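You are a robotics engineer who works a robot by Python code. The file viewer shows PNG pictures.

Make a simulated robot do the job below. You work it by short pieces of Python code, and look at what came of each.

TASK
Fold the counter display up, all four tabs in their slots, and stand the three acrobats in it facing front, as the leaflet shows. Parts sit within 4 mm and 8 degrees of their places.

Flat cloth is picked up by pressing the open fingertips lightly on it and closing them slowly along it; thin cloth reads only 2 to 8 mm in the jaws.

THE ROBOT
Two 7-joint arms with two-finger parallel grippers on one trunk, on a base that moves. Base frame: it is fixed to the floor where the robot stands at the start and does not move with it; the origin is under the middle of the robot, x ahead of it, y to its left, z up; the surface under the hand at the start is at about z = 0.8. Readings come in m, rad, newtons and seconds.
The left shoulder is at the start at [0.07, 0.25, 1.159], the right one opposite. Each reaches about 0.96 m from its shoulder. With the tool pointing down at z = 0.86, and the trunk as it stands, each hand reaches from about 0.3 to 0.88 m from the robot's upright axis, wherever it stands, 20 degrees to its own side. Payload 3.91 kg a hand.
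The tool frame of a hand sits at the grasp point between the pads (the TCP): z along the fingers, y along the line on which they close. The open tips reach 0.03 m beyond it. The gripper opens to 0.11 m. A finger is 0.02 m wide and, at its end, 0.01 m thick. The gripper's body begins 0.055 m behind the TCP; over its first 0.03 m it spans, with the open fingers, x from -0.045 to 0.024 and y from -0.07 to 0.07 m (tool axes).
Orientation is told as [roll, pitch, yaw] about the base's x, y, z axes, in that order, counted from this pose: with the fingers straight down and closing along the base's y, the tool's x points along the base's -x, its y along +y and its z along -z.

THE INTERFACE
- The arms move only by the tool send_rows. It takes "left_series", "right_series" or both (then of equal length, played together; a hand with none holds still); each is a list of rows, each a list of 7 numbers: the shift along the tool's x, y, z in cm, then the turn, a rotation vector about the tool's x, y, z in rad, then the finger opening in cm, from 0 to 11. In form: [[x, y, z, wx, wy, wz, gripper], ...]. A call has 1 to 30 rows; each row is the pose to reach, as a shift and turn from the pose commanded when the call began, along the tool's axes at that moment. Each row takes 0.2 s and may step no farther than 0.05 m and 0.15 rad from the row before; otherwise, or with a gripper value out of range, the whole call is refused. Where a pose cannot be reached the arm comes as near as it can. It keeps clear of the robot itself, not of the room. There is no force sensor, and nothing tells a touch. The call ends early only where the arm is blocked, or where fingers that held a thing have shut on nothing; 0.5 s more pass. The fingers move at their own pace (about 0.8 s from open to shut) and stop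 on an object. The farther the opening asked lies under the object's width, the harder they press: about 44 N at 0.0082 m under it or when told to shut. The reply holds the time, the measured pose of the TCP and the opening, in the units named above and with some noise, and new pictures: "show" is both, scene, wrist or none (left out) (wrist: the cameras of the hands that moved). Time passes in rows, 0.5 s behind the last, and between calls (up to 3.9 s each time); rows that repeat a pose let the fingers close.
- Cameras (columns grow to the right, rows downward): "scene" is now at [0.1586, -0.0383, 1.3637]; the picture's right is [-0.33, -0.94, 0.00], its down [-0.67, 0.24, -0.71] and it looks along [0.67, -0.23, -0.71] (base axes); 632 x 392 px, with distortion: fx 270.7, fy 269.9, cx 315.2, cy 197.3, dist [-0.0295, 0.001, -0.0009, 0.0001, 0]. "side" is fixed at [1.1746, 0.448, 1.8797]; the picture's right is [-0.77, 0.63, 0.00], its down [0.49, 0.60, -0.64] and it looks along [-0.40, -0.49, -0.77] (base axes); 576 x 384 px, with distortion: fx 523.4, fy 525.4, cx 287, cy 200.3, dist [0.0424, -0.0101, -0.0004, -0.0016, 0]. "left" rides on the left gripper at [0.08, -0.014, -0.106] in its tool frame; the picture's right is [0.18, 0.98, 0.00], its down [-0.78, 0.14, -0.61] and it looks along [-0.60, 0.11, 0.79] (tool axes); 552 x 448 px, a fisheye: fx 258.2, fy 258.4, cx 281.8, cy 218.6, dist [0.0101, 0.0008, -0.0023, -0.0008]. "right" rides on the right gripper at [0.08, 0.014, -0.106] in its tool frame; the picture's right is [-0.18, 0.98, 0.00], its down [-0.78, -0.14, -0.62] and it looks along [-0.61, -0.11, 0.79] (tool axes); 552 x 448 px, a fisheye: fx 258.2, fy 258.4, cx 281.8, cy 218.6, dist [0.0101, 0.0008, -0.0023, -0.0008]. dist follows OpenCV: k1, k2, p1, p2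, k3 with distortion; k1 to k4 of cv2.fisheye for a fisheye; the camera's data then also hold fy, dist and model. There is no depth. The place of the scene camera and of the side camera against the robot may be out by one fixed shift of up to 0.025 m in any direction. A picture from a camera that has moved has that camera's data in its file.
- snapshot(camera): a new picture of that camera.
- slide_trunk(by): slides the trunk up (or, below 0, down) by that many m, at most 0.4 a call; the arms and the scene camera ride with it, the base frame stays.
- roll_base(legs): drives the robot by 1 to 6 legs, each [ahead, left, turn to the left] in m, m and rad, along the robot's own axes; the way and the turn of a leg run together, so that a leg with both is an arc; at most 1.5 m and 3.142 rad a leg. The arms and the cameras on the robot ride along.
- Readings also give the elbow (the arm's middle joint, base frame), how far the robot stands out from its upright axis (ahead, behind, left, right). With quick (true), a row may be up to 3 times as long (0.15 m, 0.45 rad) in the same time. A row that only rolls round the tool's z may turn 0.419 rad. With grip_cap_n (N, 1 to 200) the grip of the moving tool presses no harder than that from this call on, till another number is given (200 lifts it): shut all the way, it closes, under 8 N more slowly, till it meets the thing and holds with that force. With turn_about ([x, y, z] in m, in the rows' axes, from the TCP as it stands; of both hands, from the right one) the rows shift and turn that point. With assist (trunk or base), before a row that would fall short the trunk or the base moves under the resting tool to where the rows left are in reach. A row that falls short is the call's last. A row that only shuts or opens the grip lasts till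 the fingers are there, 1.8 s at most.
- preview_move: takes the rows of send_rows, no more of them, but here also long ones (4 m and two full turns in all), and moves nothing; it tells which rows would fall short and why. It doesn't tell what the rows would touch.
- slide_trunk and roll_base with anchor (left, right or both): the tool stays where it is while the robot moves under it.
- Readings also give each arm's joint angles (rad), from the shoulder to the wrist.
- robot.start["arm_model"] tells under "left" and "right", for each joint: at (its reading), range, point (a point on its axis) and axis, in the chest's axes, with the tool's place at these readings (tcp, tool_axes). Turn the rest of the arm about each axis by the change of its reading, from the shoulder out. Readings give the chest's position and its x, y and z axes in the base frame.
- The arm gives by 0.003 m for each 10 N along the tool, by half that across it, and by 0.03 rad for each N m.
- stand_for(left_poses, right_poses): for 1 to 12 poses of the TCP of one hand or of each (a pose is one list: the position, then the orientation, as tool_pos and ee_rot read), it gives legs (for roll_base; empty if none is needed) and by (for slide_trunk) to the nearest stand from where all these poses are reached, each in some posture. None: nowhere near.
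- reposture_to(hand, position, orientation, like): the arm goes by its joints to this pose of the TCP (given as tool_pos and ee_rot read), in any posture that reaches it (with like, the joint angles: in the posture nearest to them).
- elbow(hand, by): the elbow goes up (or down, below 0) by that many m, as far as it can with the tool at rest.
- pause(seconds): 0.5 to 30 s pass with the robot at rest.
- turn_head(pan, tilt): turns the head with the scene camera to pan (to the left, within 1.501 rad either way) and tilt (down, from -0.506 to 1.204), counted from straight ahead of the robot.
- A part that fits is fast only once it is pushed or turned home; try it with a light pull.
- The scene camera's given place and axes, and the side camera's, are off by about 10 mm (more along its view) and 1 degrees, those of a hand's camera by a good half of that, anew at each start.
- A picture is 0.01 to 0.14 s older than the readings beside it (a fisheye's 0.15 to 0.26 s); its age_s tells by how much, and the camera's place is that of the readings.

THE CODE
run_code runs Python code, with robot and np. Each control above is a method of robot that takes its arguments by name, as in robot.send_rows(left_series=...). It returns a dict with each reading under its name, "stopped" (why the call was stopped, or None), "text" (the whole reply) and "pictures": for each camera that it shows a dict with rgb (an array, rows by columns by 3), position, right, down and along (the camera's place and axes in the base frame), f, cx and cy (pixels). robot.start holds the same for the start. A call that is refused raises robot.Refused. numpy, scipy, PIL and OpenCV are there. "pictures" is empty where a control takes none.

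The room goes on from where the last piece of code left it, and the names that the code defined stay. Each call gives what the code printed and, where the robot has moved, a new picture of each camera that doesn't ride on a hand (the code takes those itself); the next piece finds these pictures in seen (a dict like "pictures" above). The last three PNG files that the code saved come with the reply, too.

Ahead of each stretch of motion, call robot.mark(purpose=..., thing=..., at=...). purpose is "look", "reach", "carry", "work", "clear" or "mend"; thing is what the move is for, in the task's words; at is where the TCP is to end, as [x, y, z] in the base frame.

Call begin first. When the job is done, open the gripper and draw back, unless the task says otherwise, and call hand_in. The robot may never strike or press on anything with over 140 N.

Request:
begin()

```text
The code runs in /workdir/runs/start0.
t: 0.0
left_tool_pos: [0.5765, 0.0323, 1.0675]
left_ee_rot: [0.002, -0.001, -0.001]
left_opening: 0.1098
left_joint angles: [1.562, 0.354, -1.295, 1.637, -1.564, 1.843, -1.859]
left_elbow: [0.4501, 0.3712, 1.1601]
right_tool_pos: [0.438, -0.3767, 1.1396]
right_ee_rot: [0.0, 0.003, -0.002]
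right_opening: 0.1097
right_joint angles: [1.576, 1.251, -1.061, 2.091, -1.299, 2.011, -2.241]
right_elbow: [0.2135, -0.6246, 1.1679]
trunk travel left (down, up): [-0.594, 0.346]
robot x, y, heading: [-0.0018, -0.001, -0.003]
stands out: [0.625, 0.29, 0.444, 0.706]
chest position: [0.0036, -0.0018, 1.1586]
chest axes: [[1.0, 0.0, -0.0037], [0.0, 1.0, 0.0013], [0.0037, -0.0013, 1.0]]
head pan, tilt: [-0.339, 0.784]
at 0 s; pictures: scene, side
```

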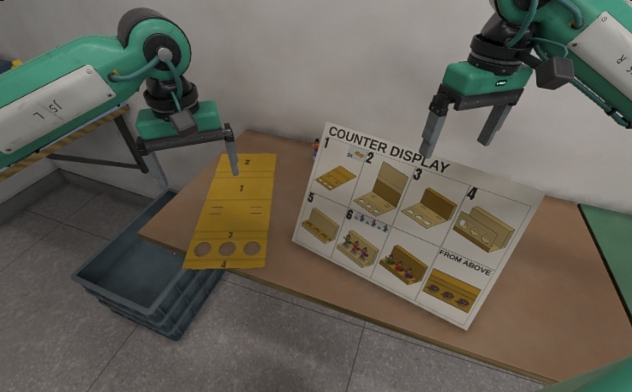

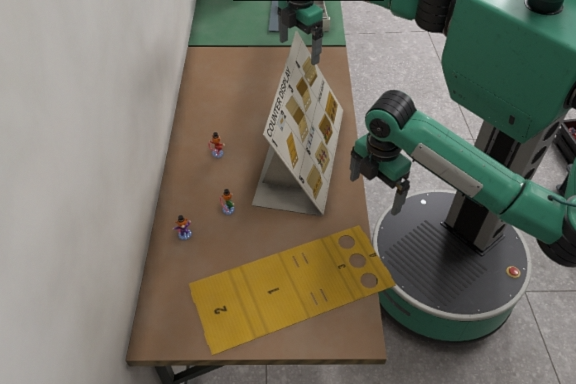

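```python
from PIL import Image
import cv2, json
print(robot.start.keys())
print(robot.start['arm_model'])
def sv(p,name,box=None,s=1):
    im=Image.fromarray(np.asarray(p['rgb']).astype(np.uint8))
    if box: im=im.crop(box)
    im=im.resize((int(im.width*s),int(im.height*s)),Image.BICUBIC); im.save(name)
P0={}
for c in ['scene','side','left','right']:
    r=robot.snapshot(camera=c); P0[c]=r['pictures'][c]
    print(c,{k:v for k,v in P0[c].items() if k!='rgb'})
sv(P0['scene'],'a.png',(280,110,560,340),4)
sv(P0['left'],'b.png',None,2)
sv(P0['right'],'c.png',None,2)
```

```text
dict_keys(['stopped', 'text', 't', 'left_tool_pos', 'left_ee_rot', 'left_opening', 'left_joint angles', 'left_elbow', 'right_tool_pos', 'right_ee_rot', 'right_opening', 'right_joint angles', 'right_elbow', 'trunk travel left (down, up)', 'robot x, y, heading', 'stands out', 'chest position', 'chest axes', 'head pan, tilt', 'pictures', 'arm_model'])
{'left': {'at': [1.56224, 0.35395, -1.29451, 1.63625, -1.56364, 1.84307, -1.8593], 'range': [[-1.15192, 2.96706], [-0.40143, 2.56563], [-2.56563, 2.56563], [0.03491, 2.51327], [-2.86234, 2.86234], [-2.00713, 2.00713], [-3.00197, 3.00197]], 'point': [[0.0657, 0.1759, 0.0003], [0.0657, 0.2515, 0.0003], [0.1783, 0.2931, -0.0004], [0.4476, 0.3721, 0.0037], [0.4991, 0.2686, 0.0362], [0.5677, 0.0364, 0.1046], [0.568, 0.0363, 0.0496]], 'axis': [[0.0, -1.0, 0.0013], [0.0049, 0.0013, 1.0], [-0.938, -0.3465, 0.005], [0.0898, -0.2571, -0.9622], [-0.2726, 0.9228, -0.2721], [0.9585, 0.2849, 0.0059], [-0.0066, 0.0015, 1.0]], 'slides': [False, False, False, False, False, False, False], 'tcp': [0.5689, 0.0361, -0.0854], 'tool_axes': [[-1.0, -0.0004, -0.0066], [-0.0004, 1.0, -0.0015], [0.0066, -0.0015, -1.0]]}, 'right': {'at': [1.57621, 1.25158, -1.06064, 2.09021, -1.29783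, 2.01062, -2.24153], 'range': [[-1.15192, 2.96706], [-0.40143, 2.56563], [-2.56563, 2.56563], [0.03491, 2.51327], [-2.86234, 2.86234], [-2.00713, 2.00713], [-3.00197, 3.00197]], 'point': [[0.0657, -0.1729, 0.0008], [0.0657, -0.2485, 0.0009], [0.1034, -0.3624, 0.0014], [0.2077, -0.6228, 0.0124], [0.2876, -0.5525, 0.0681], [0.4285, -0.374, 0.1758], [0.4288, -0.3741, 0.1208]], 'axis': [[0.0, -1.0, 0.0013], [0.009, -0.0013, -1.0], [0.3139, -0.9495, 0.0041], [-0.4715, -0.1521, 0.8686], [0.5597, 0.7096, 0.4281], [-0.7834, 0.6215, -0.0061], [0.0063, -0.0018, -1.0]], 'slides': [False, False, False, False, False, False, False], 'tcp': [0.4297, -0.3743, -0.0142], 'tool_axes': [[-1.0, 0.0, -0.0063], [0.0, 1.0, -0.0018], [0.0063, -0.0018, -1.0]]}}
scene {'position': array([ 0.1586, -0.0383,  1.3637]), 'right': array([-0.3325, -0.9431,  0.    ]), 'down': array([-0.6681,  0.2356, -0.7058]), 'along': array([ 0.6656, -0.2347, -0.7085]), 'f': 270.7, 'cx': 315.2, 'cy': 197.3, 'fy': 269.9, 'dist': array([-0.0295,  0.001 , -0.0009,  0.0001,  0.    ]), 'model': 'radial', 'age_s': 0.02}
side {'position': array([1.1746, 0.448 , 1.8797]), 'right': array([-0.7736,  0.6337,  0.    ]), 'down': array([ 0.4891,  0.5971, -0.6359]), 'along': array([-0.4029, -0.4919, -0.7718]), 'f': 523.4, 'cx': 287.0, 'cy': 200.3, 'fy': 525.4, 'dist': array([ 0.0424, -0.0101, -0.0004, -0.0016,  0.    ]), 'model': 'radial', 'age_s': 0.03}
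left {'position': array([0.4963, 0.0184, 1.1738]), 'right': array([-0.1798,  0.9837,  0.0011]), 'down': array([0.7755, 0.1411, 0.6153]), 'along': array([ 0.6052,  0.1115, -0.7883]), 'f': 258.2, 'cx': 281.8, 'cy': 218.6, 'fy': 258.4, 'dist': array([ 0.0101,  0.0008, -0.0023, -0.0008]), 'model': 'fisheye', 'age_s': 0.213}
right {'position': array([ 0.3586, -0.3618,  1.2463]), 'right': array([1.784e-01, 9.840e-01, 7.000e-04]), 'down': array([ 0.7768, -0.1413,  0.6138]), 'along': array([ 0.604 , -0.1089, -0.7894]), 'f': 258.2, 'cx': 281.8, 'cy': 218.6, 'fy': 258.4, 'dist': array([ 0.0101,  0.0008, -0.0023, -0.0008]), 'model': 'fisheye', 'age_s': 0.207}
at 0 s; pictures: a.png, b.png, c.png
```

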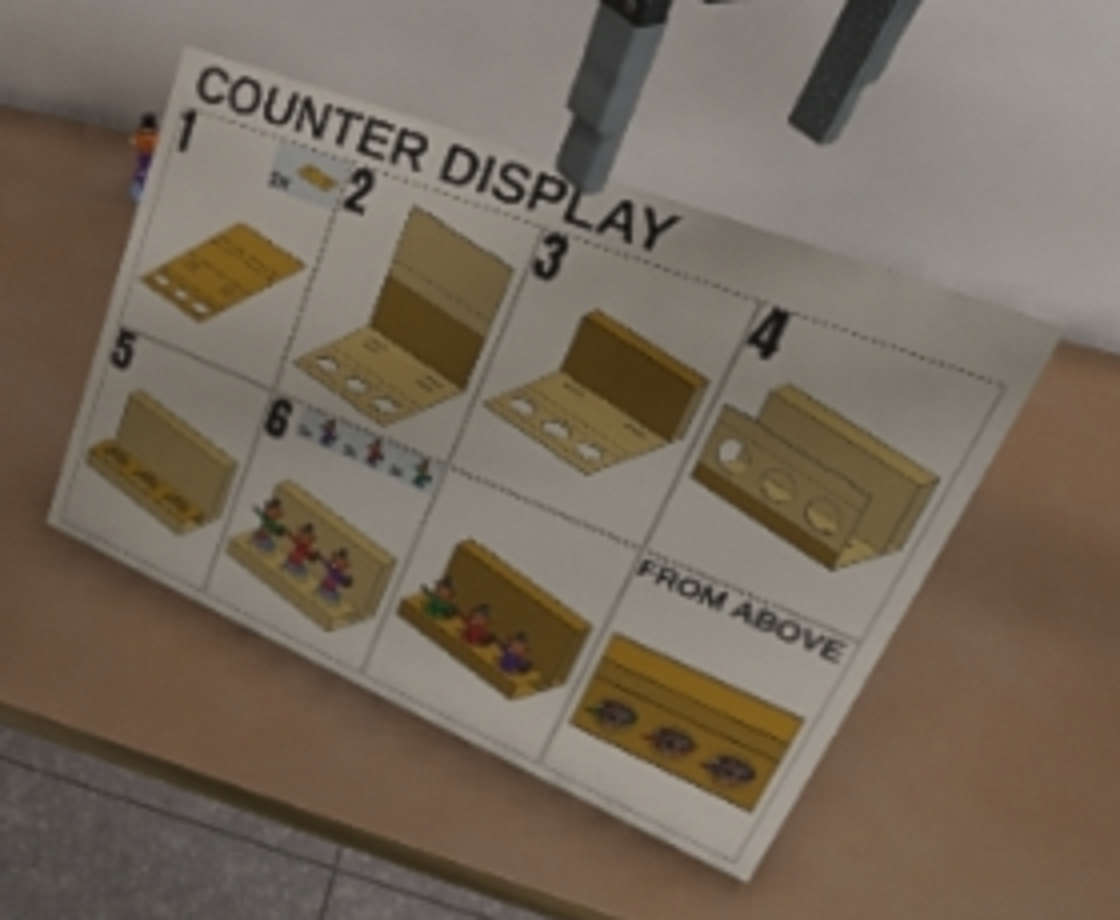

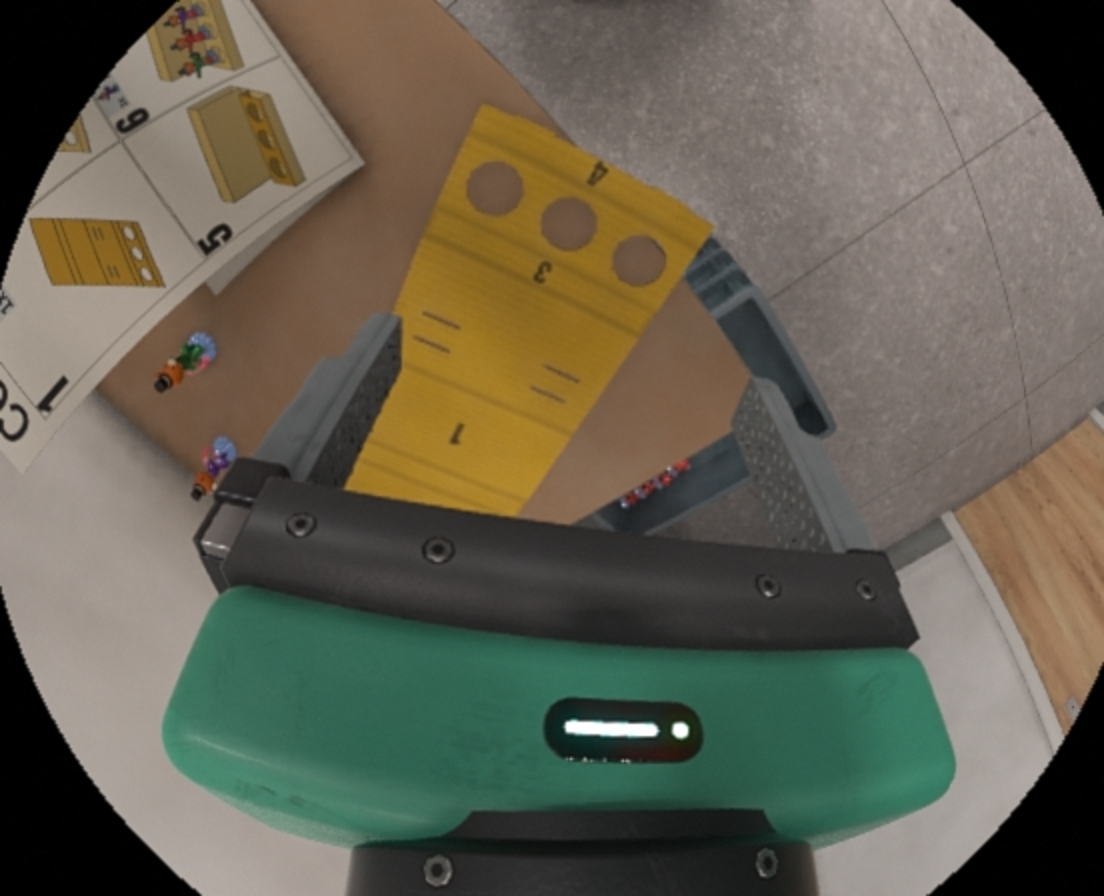

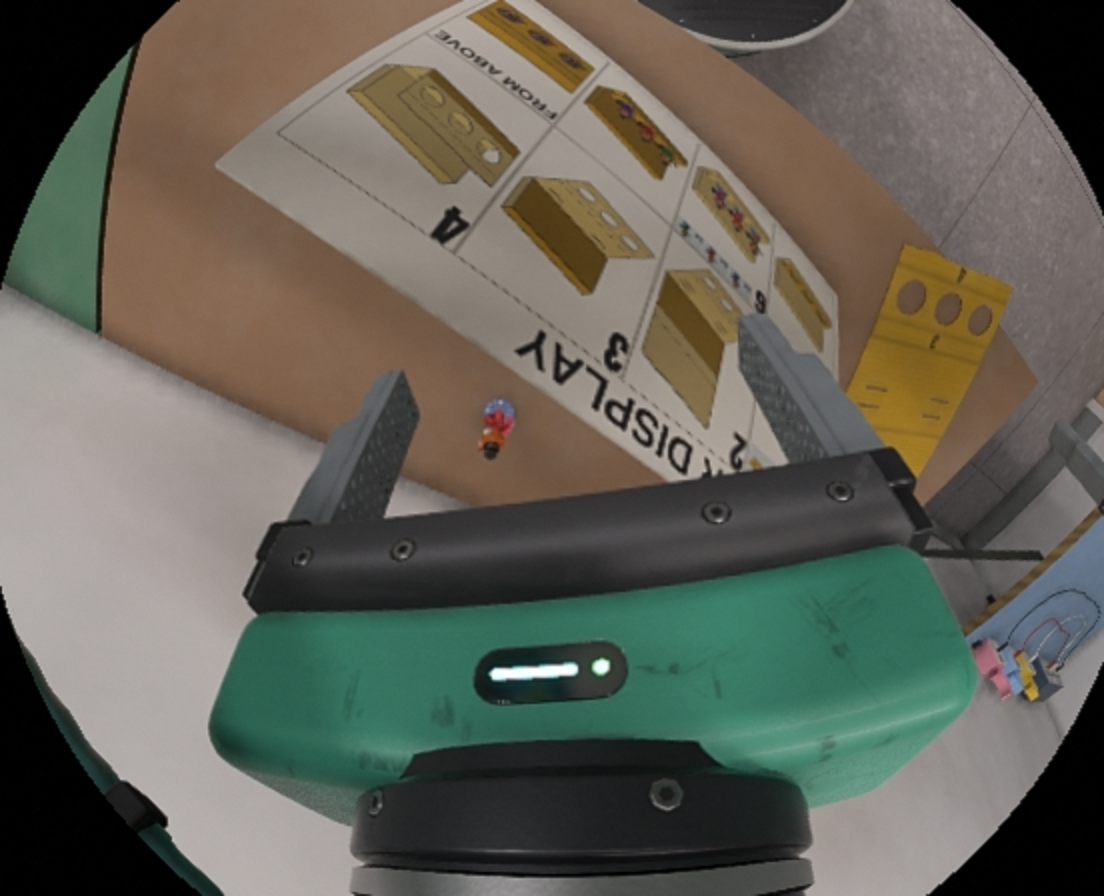

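```python
def avg(c,n=8):
    ps=[robot.snapshot(camera=c)['pictures'][c] for i in range(n)]
    p=dict(ps[-1]); p['rgb']=np.mean([np.asarray(q['rgb'],float) for q in ps],0)
    for k in ['position','right','down','along']: p[k]=np.mean([q[k] for q in ps],0)
    return p
def Rm(p):
    R=np.array([p['right'],p['down'],p['along']]); u,s,v=np.linalg.svd(R); return u@v
def proj(p,X):
    X=np.asarray(X,float); sh=X.shape[:-1]; X=X.reshape(-1,3)
    c=(X-p['position'])@Rm(p).T; d=p['dist']
    if p['model']=='fisheye':
        r=np.hypot(c[:,0],c[:,1]); th=np.arctan2(r,c[:,2]); td=th*(1+d[0]*th**2+d[1]*th**4+d[2]*th**6+d[3]*th**8)
        x=c[:,0]/np.maximum(r,1e-9)*td; y=c[:,1]/np.maximum(r,1e-9)*td
    else:
        a=c[:,0]/c[:,2]; b=c[:,1]/c[:,2]; r2=a*a+b*b; k=1+d[0]*r2+d[1]*r2**2+d[4]*r2**3
        x=a*k+2*d[2]*a*b+d[3]*(r2+2*a*a); y=b*k+d[2]*(r2+2*b*b)+2*d[3]*a*b
    return np.stack([x*p['f']+p['cx'],y*p['fy']+p['cy']],-1).reshape(sh+(2,))
def ray(p,uv):
    K=np.array([[p['f'],0,p['cx']],[0,p['fy'],p['cy']],[0,0,1]]); uv=np.asarray(uv,float).reshape(-1,1,2)
    if p['model']=='fisheye':
        x=(uv[:,0,0]-p['cx'])/p['f']; y=(uv[:,0,1]-p['cy'])/p['fy']; td=np.hypot(x,y); th=td.copy(); d=p['dist']
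        for i in range(20): th=td/(1+d[0]*th**2+d[1]*th**4+d[2]*th**6+d[3]*th**8)
        c=np.stack([x/td*np.sin(th),y/td*np.sin(th),np.cos(th)],-1)
    else:
        n=cv2.undistortPoints(uv,K,np.array(p['dist']))[:,0]; c=np.c_[n,np.ones(len(n))]
    c/=np.linalg.norm(c,axis=1,keepdims=True)
    return c@Rm(p)
def onz(p,uv,z):
    d=ray(p,uv); t=(z-p['position'][2])/d[:,2]; return p['position']+d*t[:,None]
def tri(obs):
    A=np.zeros((3,3)); b=np.zeros(3)
    for p,uv in obs:
        d=ray(p,uv)[0]; M=np.eye(3)-np.outer(d,d); A+=M; b+=M@p['position']
    X=np.linalg.solve(A,b)
    return X,[np.round(proj(p,X)-np.array(uv),1) for p,uv in obs]
def rect(p,O,U,V,w,h,res):
    # O origin; U,V unit vectors; size w,h in m; res m/px
    a,b=np.meshgrid(np.arange(int(w/res))*res,np.arange(int(h/res))*res)
    X=np.array(O)+a[...,None]*np.array(U)+b[...,None]*np.array(V)
    uv=proj(p,X).astype(np.float32)
    return np.clip(cv2.remap(np.asarray(p['rgb'],np.float32),uv[...,0],uv[...,1],cv2.INTER_CUBIC),0,255).astype(np.uint8)
A0={c:avg(c) for c in ['scene','side','left','right']}
sv(A0['side'],'a.png',(150,110,410,370),4.2)
sv(A0['left'],'b.png',(160,40,380,270),5)
sv(A0['scene'],'c.png',(160,130,320,290),6.5)
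```

```text
at 0 s; pictures: a.png, b.png, c.png
```

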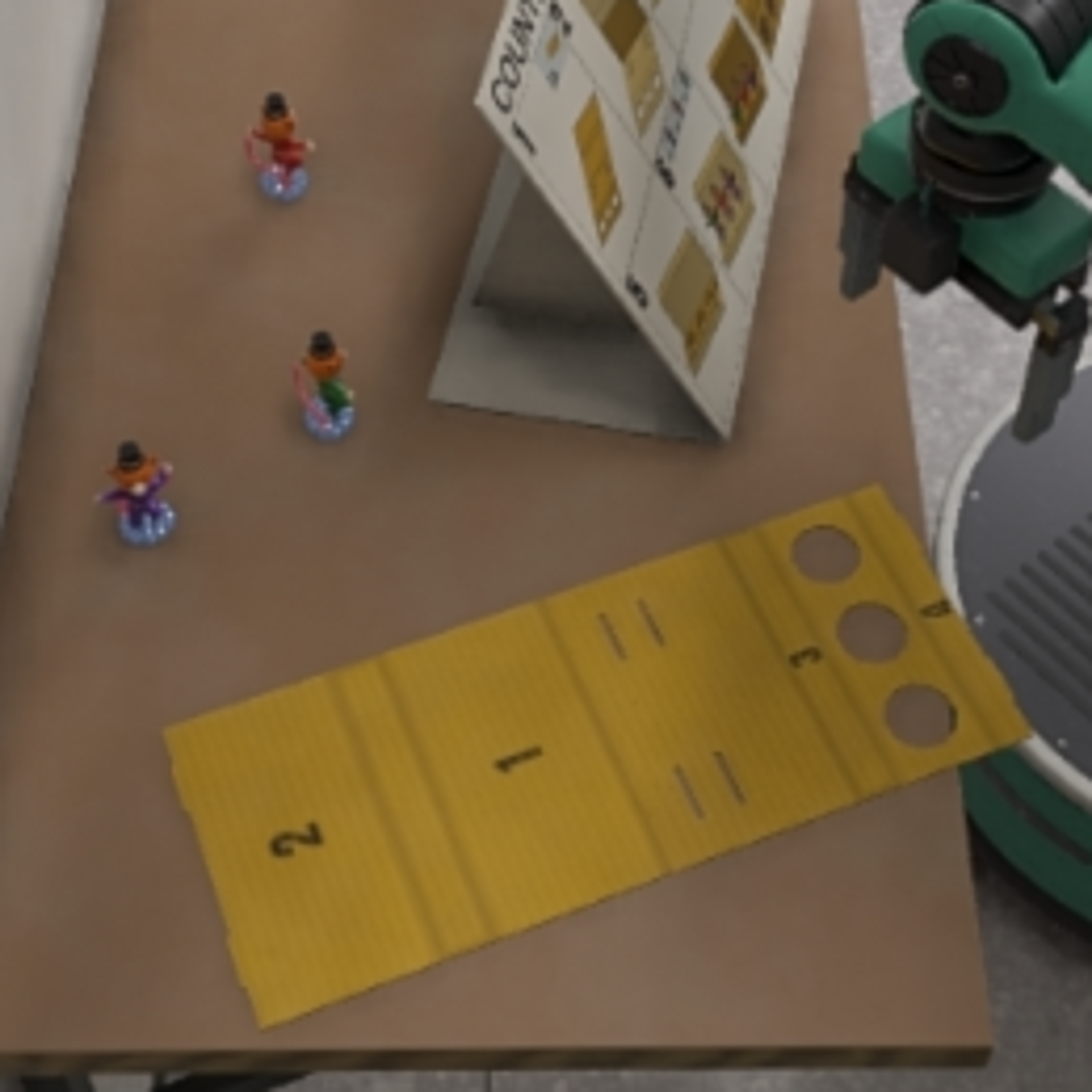

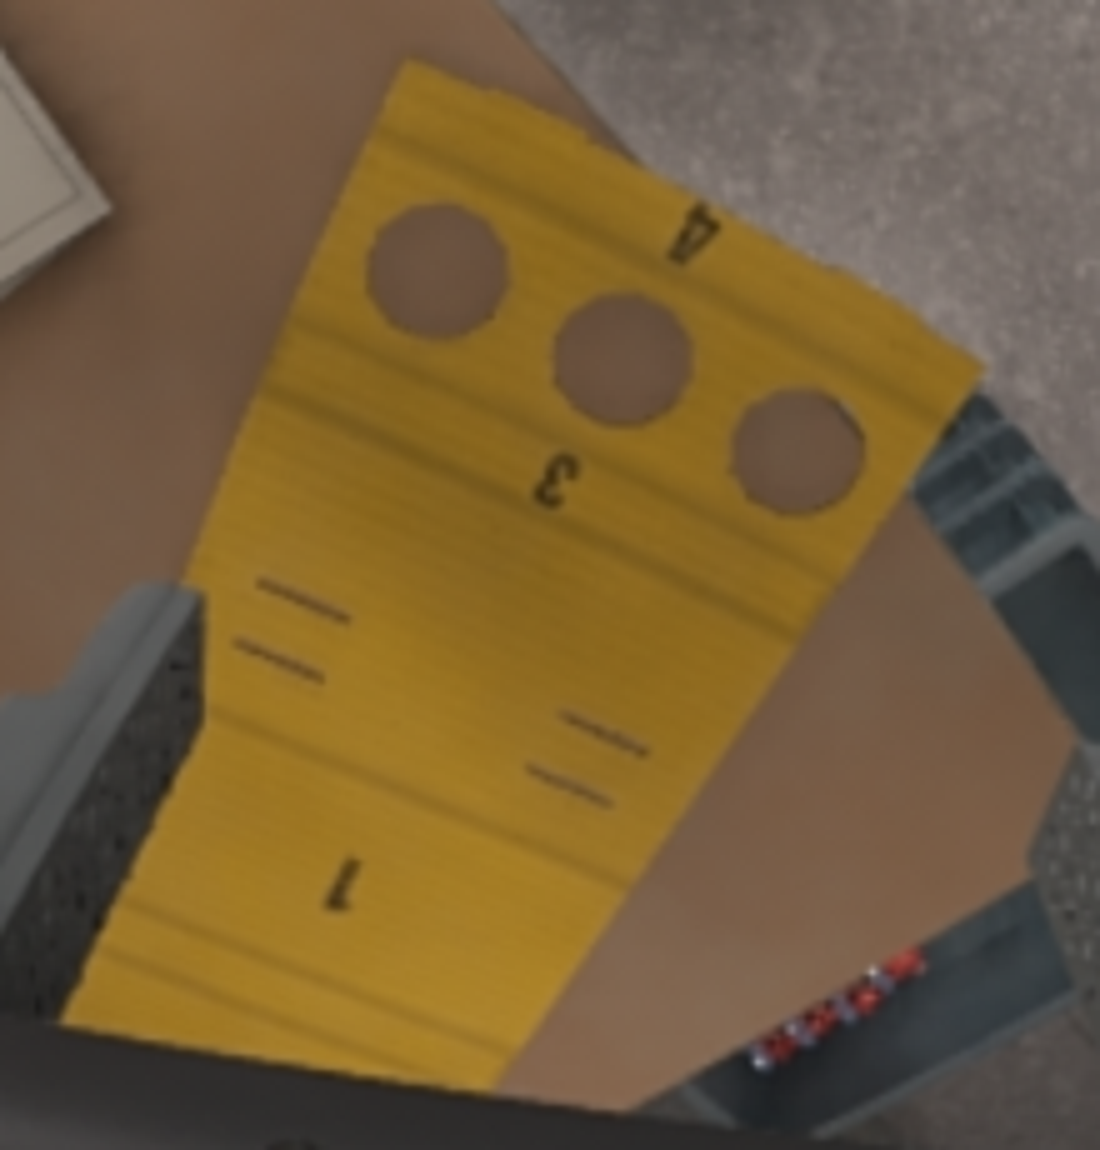

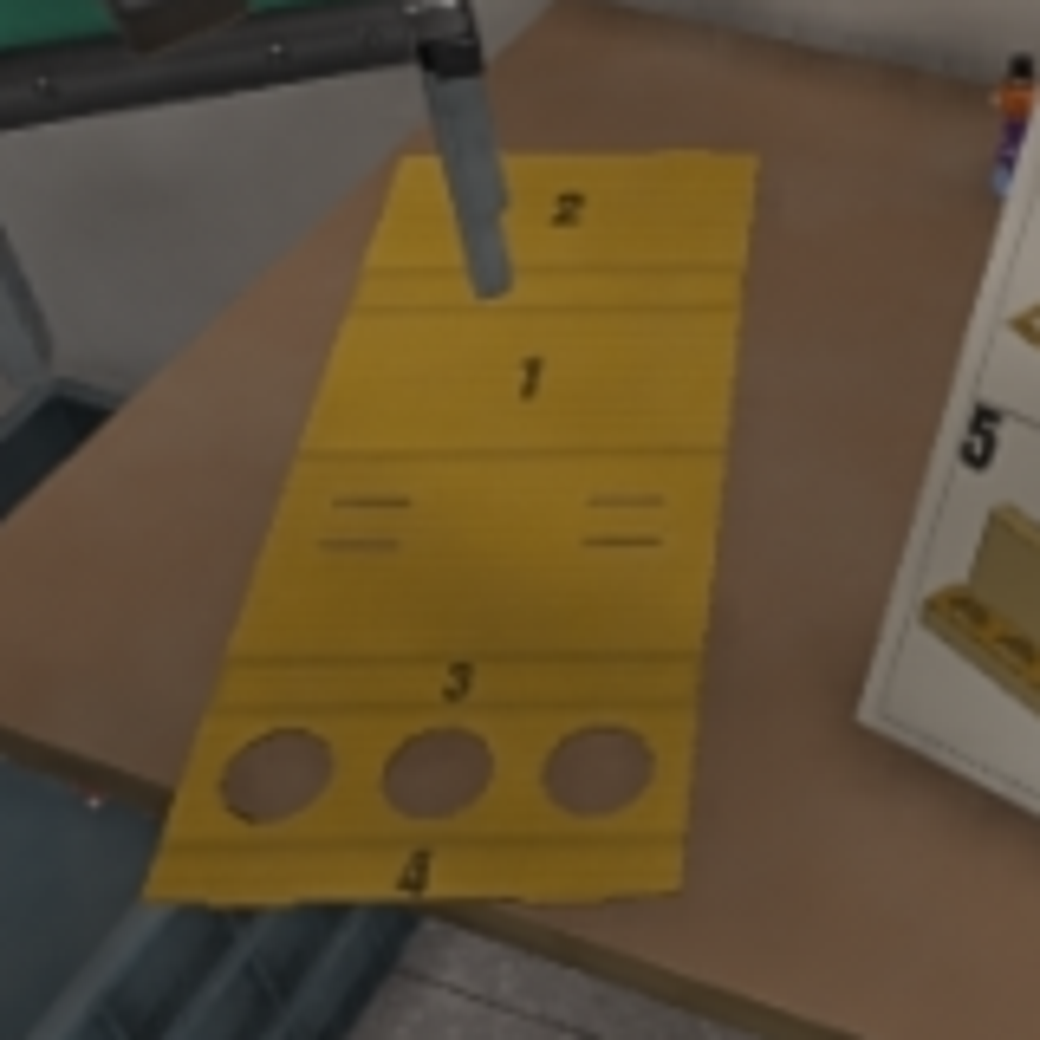

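```python
def cs(x,y,o,s): return (o[0]+(x+0.5)/s-0.5,o[1]+(y+0.5)/s-0.5)
S=lambda x,y:(A0['side'],cs(x,y,(150,110),4.2))
L=lambda x,y:(A0['left'],cs(x,y,(160,40),5))
C=lambda x,y:(A0['scene'],cs(x,y,(160,130),6.5))
Rr=lambda x,y:(A0['right'],cs(x,y,(0,0),2))
pts={'FR':[S(877,484),L(407,58),C(682,890),Rr(906,246)],
'FL':[S(1032,737),L(986,369),C(143,899),Rr(1012,287)],
'BR':[S(163,729),C(760,155)],
'BL':[S(262,1029),C(400,156)],
'h1':[S(826,553),L(438,271),C(598,771),Rr(911,297)],
'h2':[S(872,632),L(622,359),C(438,772),Rr(949,309)],
'h3':[S(921,715),L(798,452),C(276,775),Rr(980,319)],
'leafBL':[S(728,442),L(111,209),C(856,718)],
}
for k,v in pts.items():
    print(k,tri(v)); print('   ',[np.round(onz(p,uv,0.8)[0],4) for p,uv in v])
    if len(v)==4: print('   hands',tri([v[1],v[3]]))
sv(A0['right'],'a.png',(100,0,430,250),3.4)
sv(A0['left'],'b.png',(0,0,200,260),4.4)
sv(A0['right'],'c.png',(400,100,540,270),6)
```

```text
FR (array([ 0.51700554, -0.04360889,  0.80061951]), [array([5.6, 3.3]), array([-7.2,  3.5]), array([ 2.5, -3.2]), array([ 0.4, -2.5])])
    [array([ 0.5204, -0.0606,  0.8   ]), array([ 0.5109, -0.0346,  0.8   ]), array([ 0.5108, -0.0363,  0.8   ]), array([ 0.5225, -0.0437,  0.8   ])]
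   hands (array([ 0.51764242, -0.03793734,  0.7948242 ]), [array([-2.5,  4.3]), array([ 1.1, -3.1])])
FL (array([0.57262988, 0.13651343, 0.80198177]), [array([6.3, 3.1]), array([-5.9,  1.6]), array([ 5.3, -2.6]), array([ 2.5, -0.5])])
    [array([0.5768, 0.121 , 0.8   ]), array([0.5683, 0.1453, 0.8   ]), array([0.5709, 0.1493, 0.8   ]), array([0.5748, 0.1298, 0.8   ])]
   hands (array([0.57676597, 0.14867156, 0.78437577]), [array([-2.1,  2.9]), array([ 0.9, -2.1])])
BR (array([ 0.94946506, -0.1801667 ,  0.7991819 ]), [array([3.3, 3.3]), array([ 2.3, -2. ])])
    [array([ 0.9507, -0.1921,  0.8   ]), array([ 0.9391, -0.1694,  0.8   ])]
BL (array([1.00402997, 0.0038844 , 0.80628169]), [array([4.5, 3.7]), array([ 2.8, -2.1])])
    [array([ 1.0058, -0.0115,  0.8   ]), array([1.0038, 0.015 , 0.8   ])]
h1 (array([ 0.57705536, -0.02603422,  0.79978719]), [array([5.5, 3.8]), array([-6.5,  3. ]), array([ 3.4, -2.6]), array([ 1.2, -1.6])])
    [array([ 0.5799, -0.043 ,  0.8   ]), array([ 0.5713, -0.0174,  0.8   ]), array([ 0.5721, -0.0167,  0.8   ]), array([ 0.5805, -0.029 ,  0.8   ])]
   hands (array([ 0.57922013, -0.02043841,  0.78987084]), [array([-1.9,  3.6]), array([ 0.7, -2.6])])
h2 (array([0.59446998, 0.03123442, 0.80205719]), [array([5.9, 3.4]), array([-6. ,  2.9]), array([ 3.8, -2.4]), array([ 1.3, -1.3])])
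    [array([0.5976, 0.0144, 0.8   ]), array([0.589, 0.039, 0.8  ]), array([0.5917, 0.0413, 0.8   ]), array([0.5985, 0.0297, 0.8   ])]
   hands (array([0.59677131, 0.03760733, 0.79188965]), [array([-1.9,  3.4]), array([ 0.7, -2.4])])
h3 (array([0.61174775, 0.08817848, 0.80250578]), [array([6.1, 3.4]), array([-5.7,  2.2]), array([ 4.7, -2.2]), array([ 2. , -0.7])])
    [array([0.6149, 0.0717, 0.8   ]), array([0.6072, 0.0962, 0.8   ]), array([0.6107, 0.1003, 0.8   ]), array([0.6146, 0.0841, 0.8   ])]
   hands (array([0.61624193, 0.09732666, 0.78740708]), [array([-1.7,  2.9]), array([ 0.6, -2.1])])
leafBL (array([ 0.56669995, -0.12480909,  0.79926678]), [array([5.3, 3.9]), array([-5.5,  2.7]), array([ 2.8, -1.7])])
    [array([ 0.5694, -0.1426,  0.8   ]), array([ 0.562, -0.116,  0.8  ]), array([ 0.5634, -0.1165,  0.8   ])]
at 0 s; pictures: a.png, b.png, c.png
```

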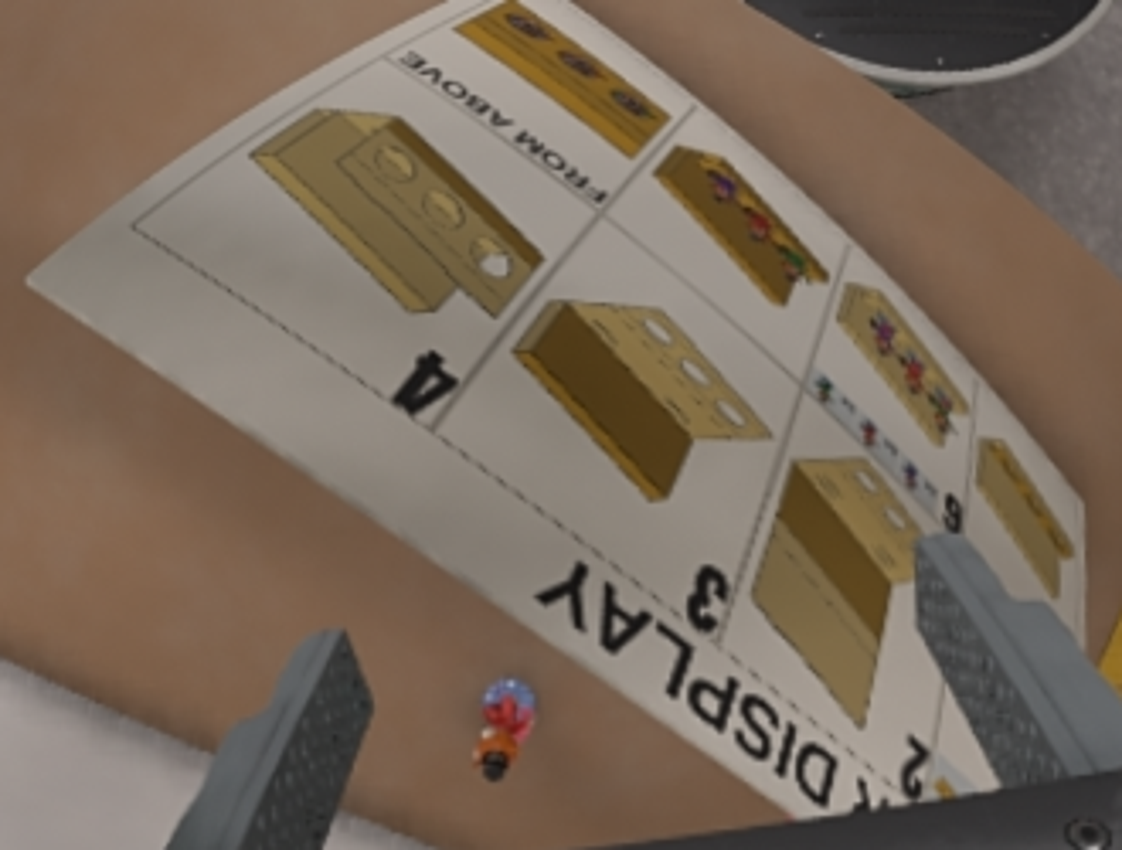

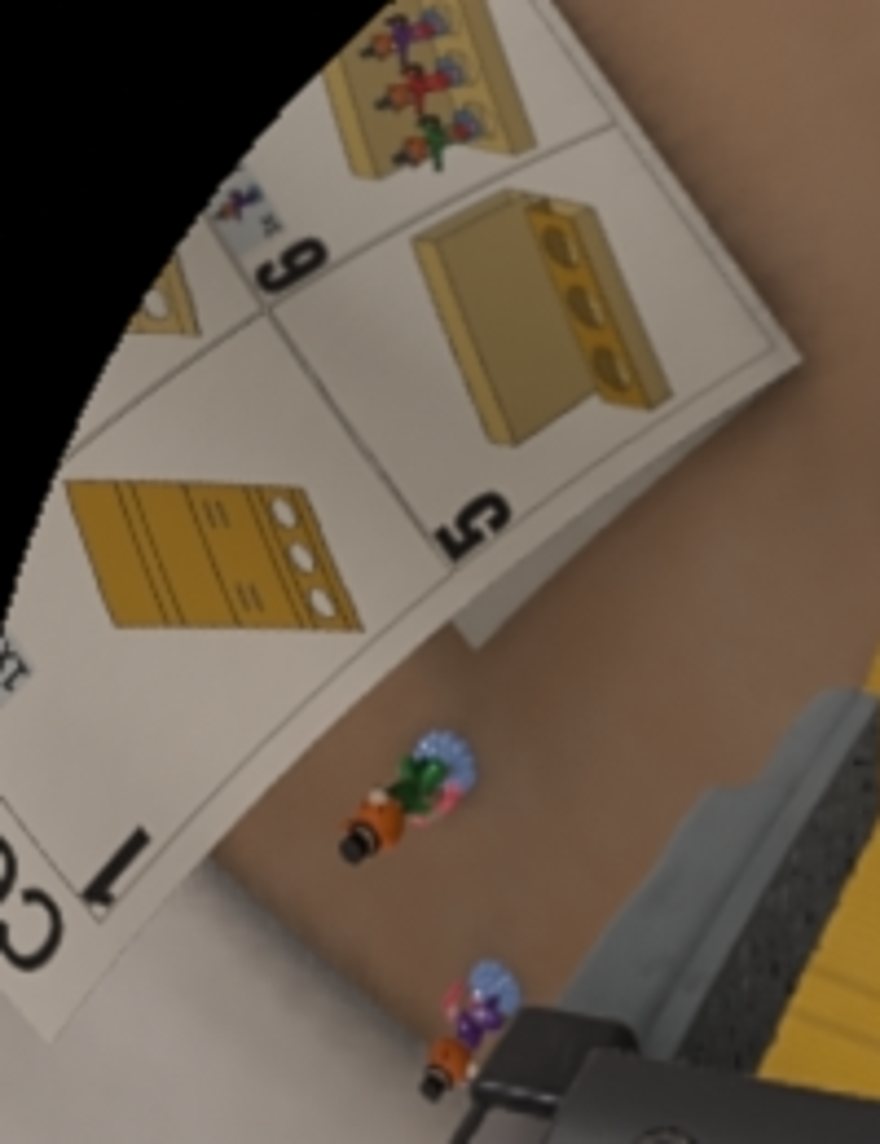

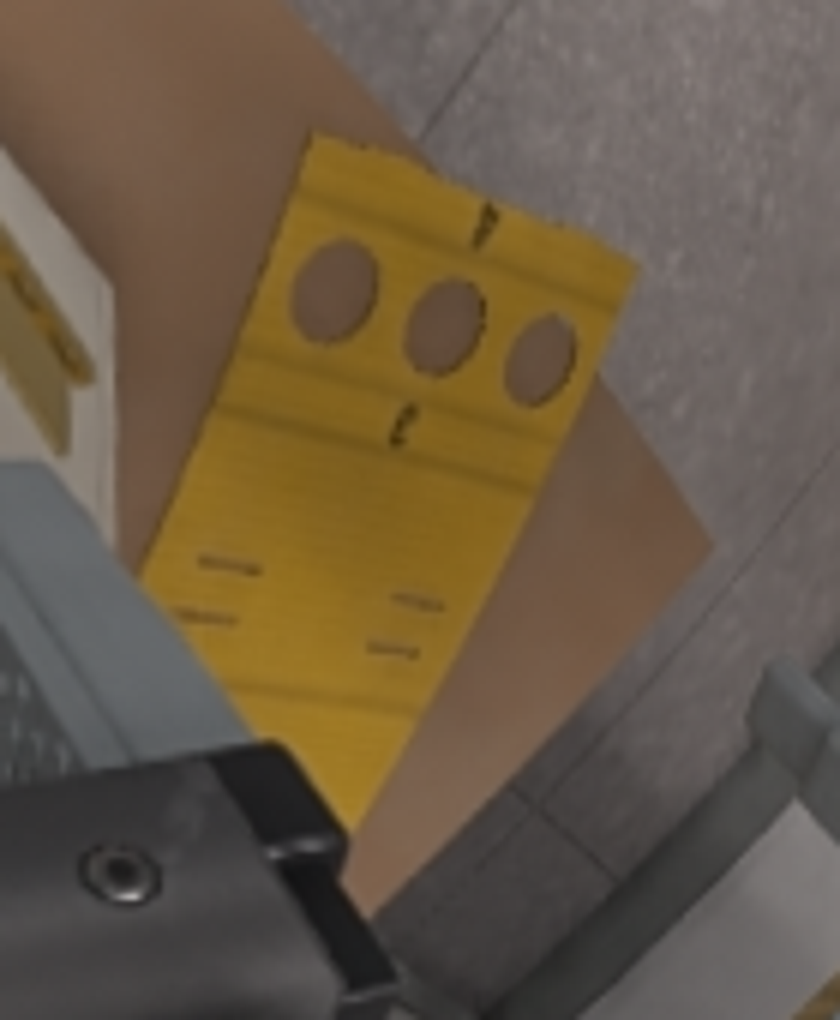

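```python
ims=[]
for cam,i in [('side',0),('left',1),('scene',2)]:
    p=A0[cam]; FR=onz(p,pts['FR'][i][1],0.802)[0]; FL=onz(p,pts['FL'][i][1],0.802)[0]
    V=(FL-FR); W=np.linalg.norm(V); V/=W; U=np.cross(V,[0,0,1]); print(cam,W,np.degrees(np.arctan2(U[1],U[0])))
    im=rect(p,FL-0.02*U+0.01*V,U,-V,0.5,0.21,0.0004); ims.append(im)
    g=im.astype(float).sum(2)
    prof=g[170:230].mean(0)+g[300:350].mean(0)
    from scipy.signal import find_peaks
    from scipy.ndimage import gaussian_filter1d
    pr=gaussian_filter1d(g[32:50].mean(0)+g[470:490].mean(0),3)
    print(np.round(find_peaks(-pr,prominence=12)[0]*0.4-20,1))
    pr=gaussian_filter1d(g[90:140].mean(0)+g[380:430].mean(0),3)
    print(np.round(find_peaks(-pr,prominence=12)[0]*0.4-20,1))
Image.fromarray(np.vstack(ims)).save('a.png')
im=rect(A0['side'],[1.3,0.4,0.8],[0,-1,0],[-1,0,0],1.4,1.3,0.00125).copy()
for x in np.arange(0.1,1.3,0.1):
    r=int((1.3-x)/0.00125); cv2.line(im,(0,r),(1119,r),(255,255,255),1); cv2.putText(im,'%.1f'%x,(2,r),0,0.5,(0,0,0))
for y in np.arange(-0.9,0.4,0.1):
    c=int((0.4-y)/0.00125); cv2.line(im,(c,0),(c,1119),(255,255,255),1); cv2.putText(im,'%.1f'%y,(c,14),0,0.5,(255,0,0))
Image.fromarray(im).save('b.png')
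```

```text
side 0.18977976046097125 -17.25635832183384
[ -6.   20.8  82.8 106.4 221.6 321.6 350.  401.6 452.4]
[ -6.8  21.2  34.4  67.6  83.2 106.4 167.6 192.  221.6 239.6 321.6 350.4
 393.2 454.4]
left 0.1878531000129116 -17.69557505110417
[  7.6  21.6  82.8 105.6 209.2 219.6 247.6 319.6 351.6 403.2]
[ 21.6  35.6  69.2  82.8 105.6 167.2 191.2 219.2 316.8 345.2 362.  396. ]
scene 0.19433410911216034 -17.959512718926224
[ -2.8  21.2  83.6 107.2 223.2 323.2 351.6 403.6 456.8]
[ -6.8  21.6  36.   70.4  84.  107.6 169.6 194.  223.2 248.4 322.8 352.4
 427.6]
at 0 s; pictures: a.png, b.png
```

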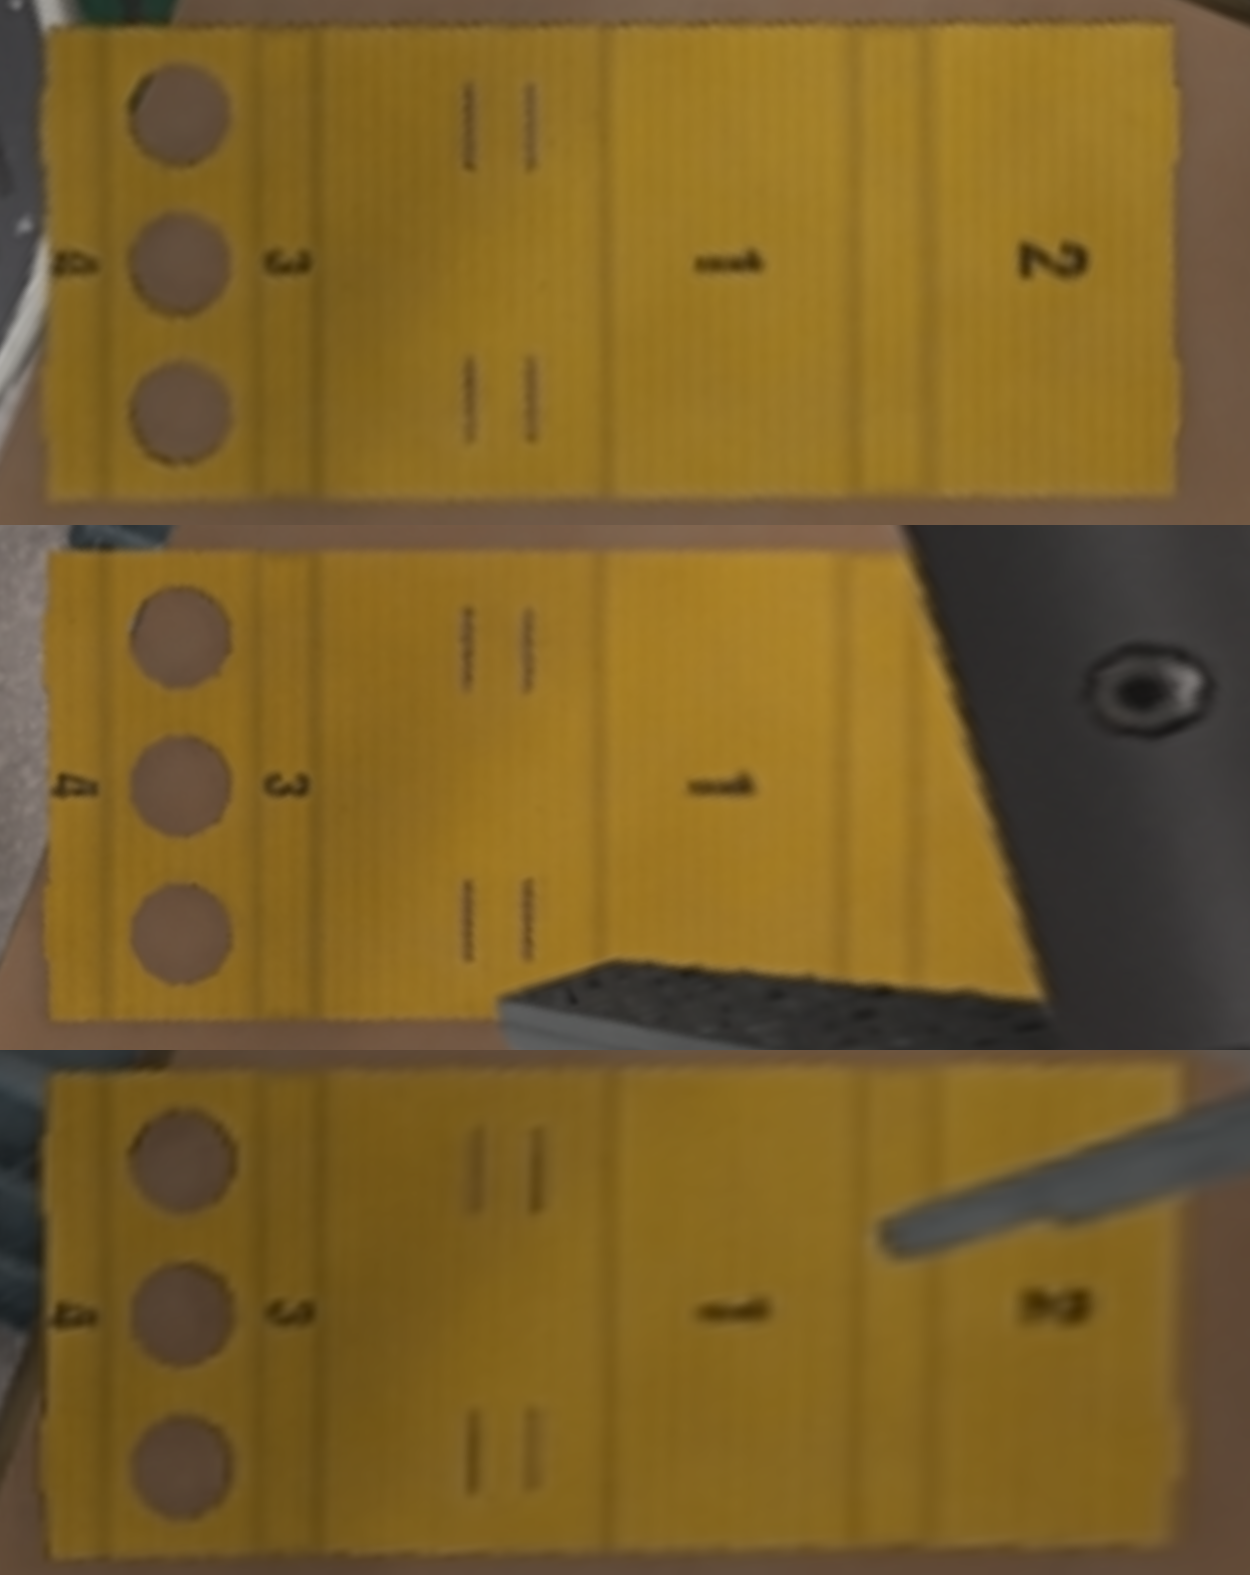

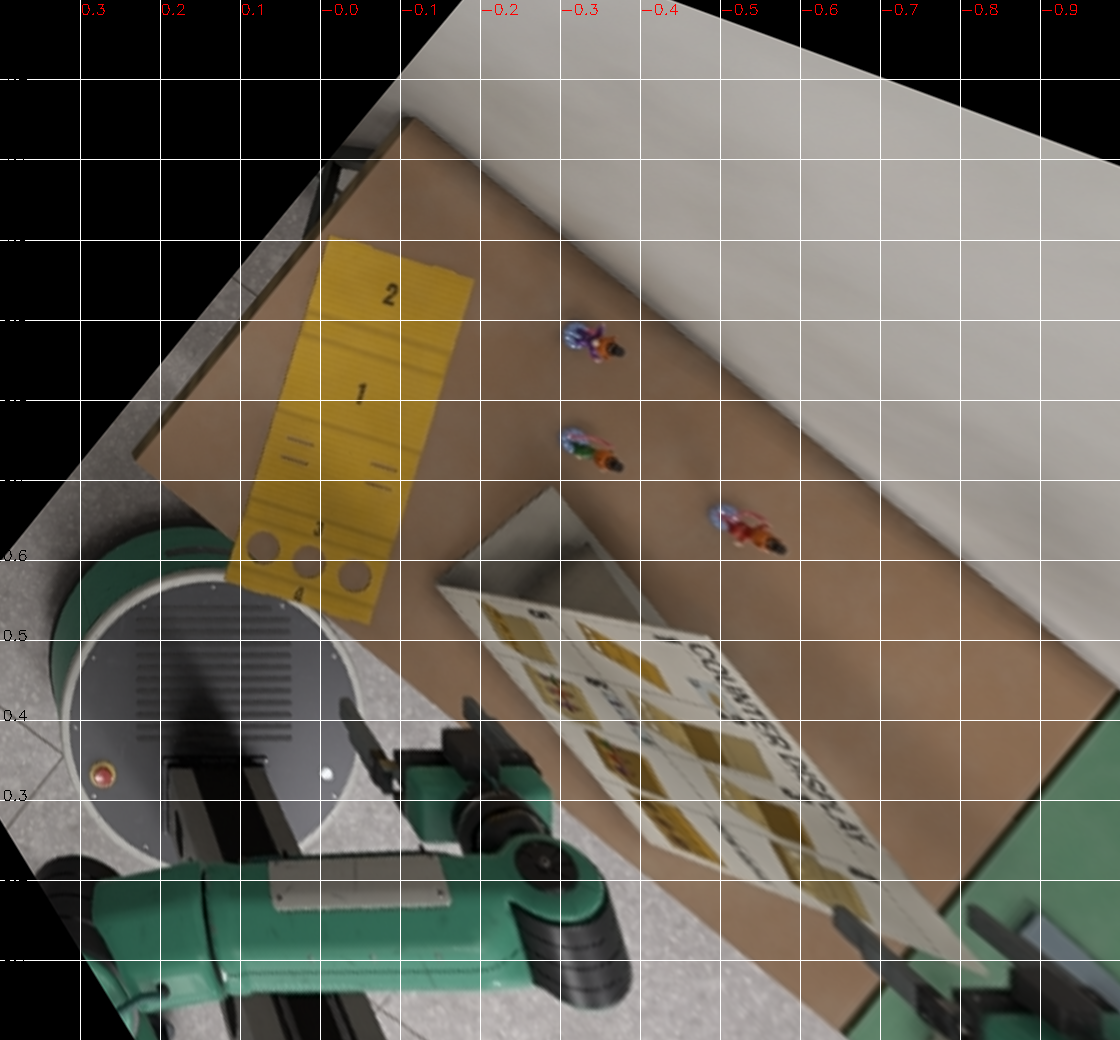

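```python
np.set_printoptions(precision=4,suppress=True,linewidth=160)
sv(A0['scene'],'a.png',None,2)
sv(A0['side'],'b.png',None,2)
def gridmap(p,z,x1=1.6,y1=1.2,w=2.0,h=2.0,res=0.004):
    im=rect(p,[x1,y1,z],[0,-1,0],[-1,0,0],w,h,res).copy()
    for x in np.arange(x1-h,x1,0.2):
        r=int((x1-x)/res); cv2.line(im,(0,r),(2000,r),(255,255,255),1); cv2.putText(im,'%.1f'%x,(2,r),0,0.4,(255,0,0))
    for y in np.arange(y1-w,y1,0.2):
        c=int((y1-y)/res); cv2.line(im,(c,0),(c,2000),(255,255,255),1); cv2.putText(im,'%.1f'%y,(c,14),0,0.4,(255,0,0))
    return im
Image.fromarray(np.vstack([np.hstack([gridmap(A0['scene'],0),gridmap(A0['side'],0)]),np.hstack([gridmap(A0['left'],0),gridmap(A0['right'],0)])])).save('c.png')
import inspect
print([m for m in dir(robot) if not m.startswith('_')])
r=robot.preview_move(left_series=[[0,5,0,0,0,0,11]]); print(r)
```

```text
['Refused', 'start']
{'stopped': None, 'text': 'every row is in reach', 'every row is in reach': '', 'pictures': {}}
at 0 s; pictures: scene, side, a.png, b.png, c.png
```

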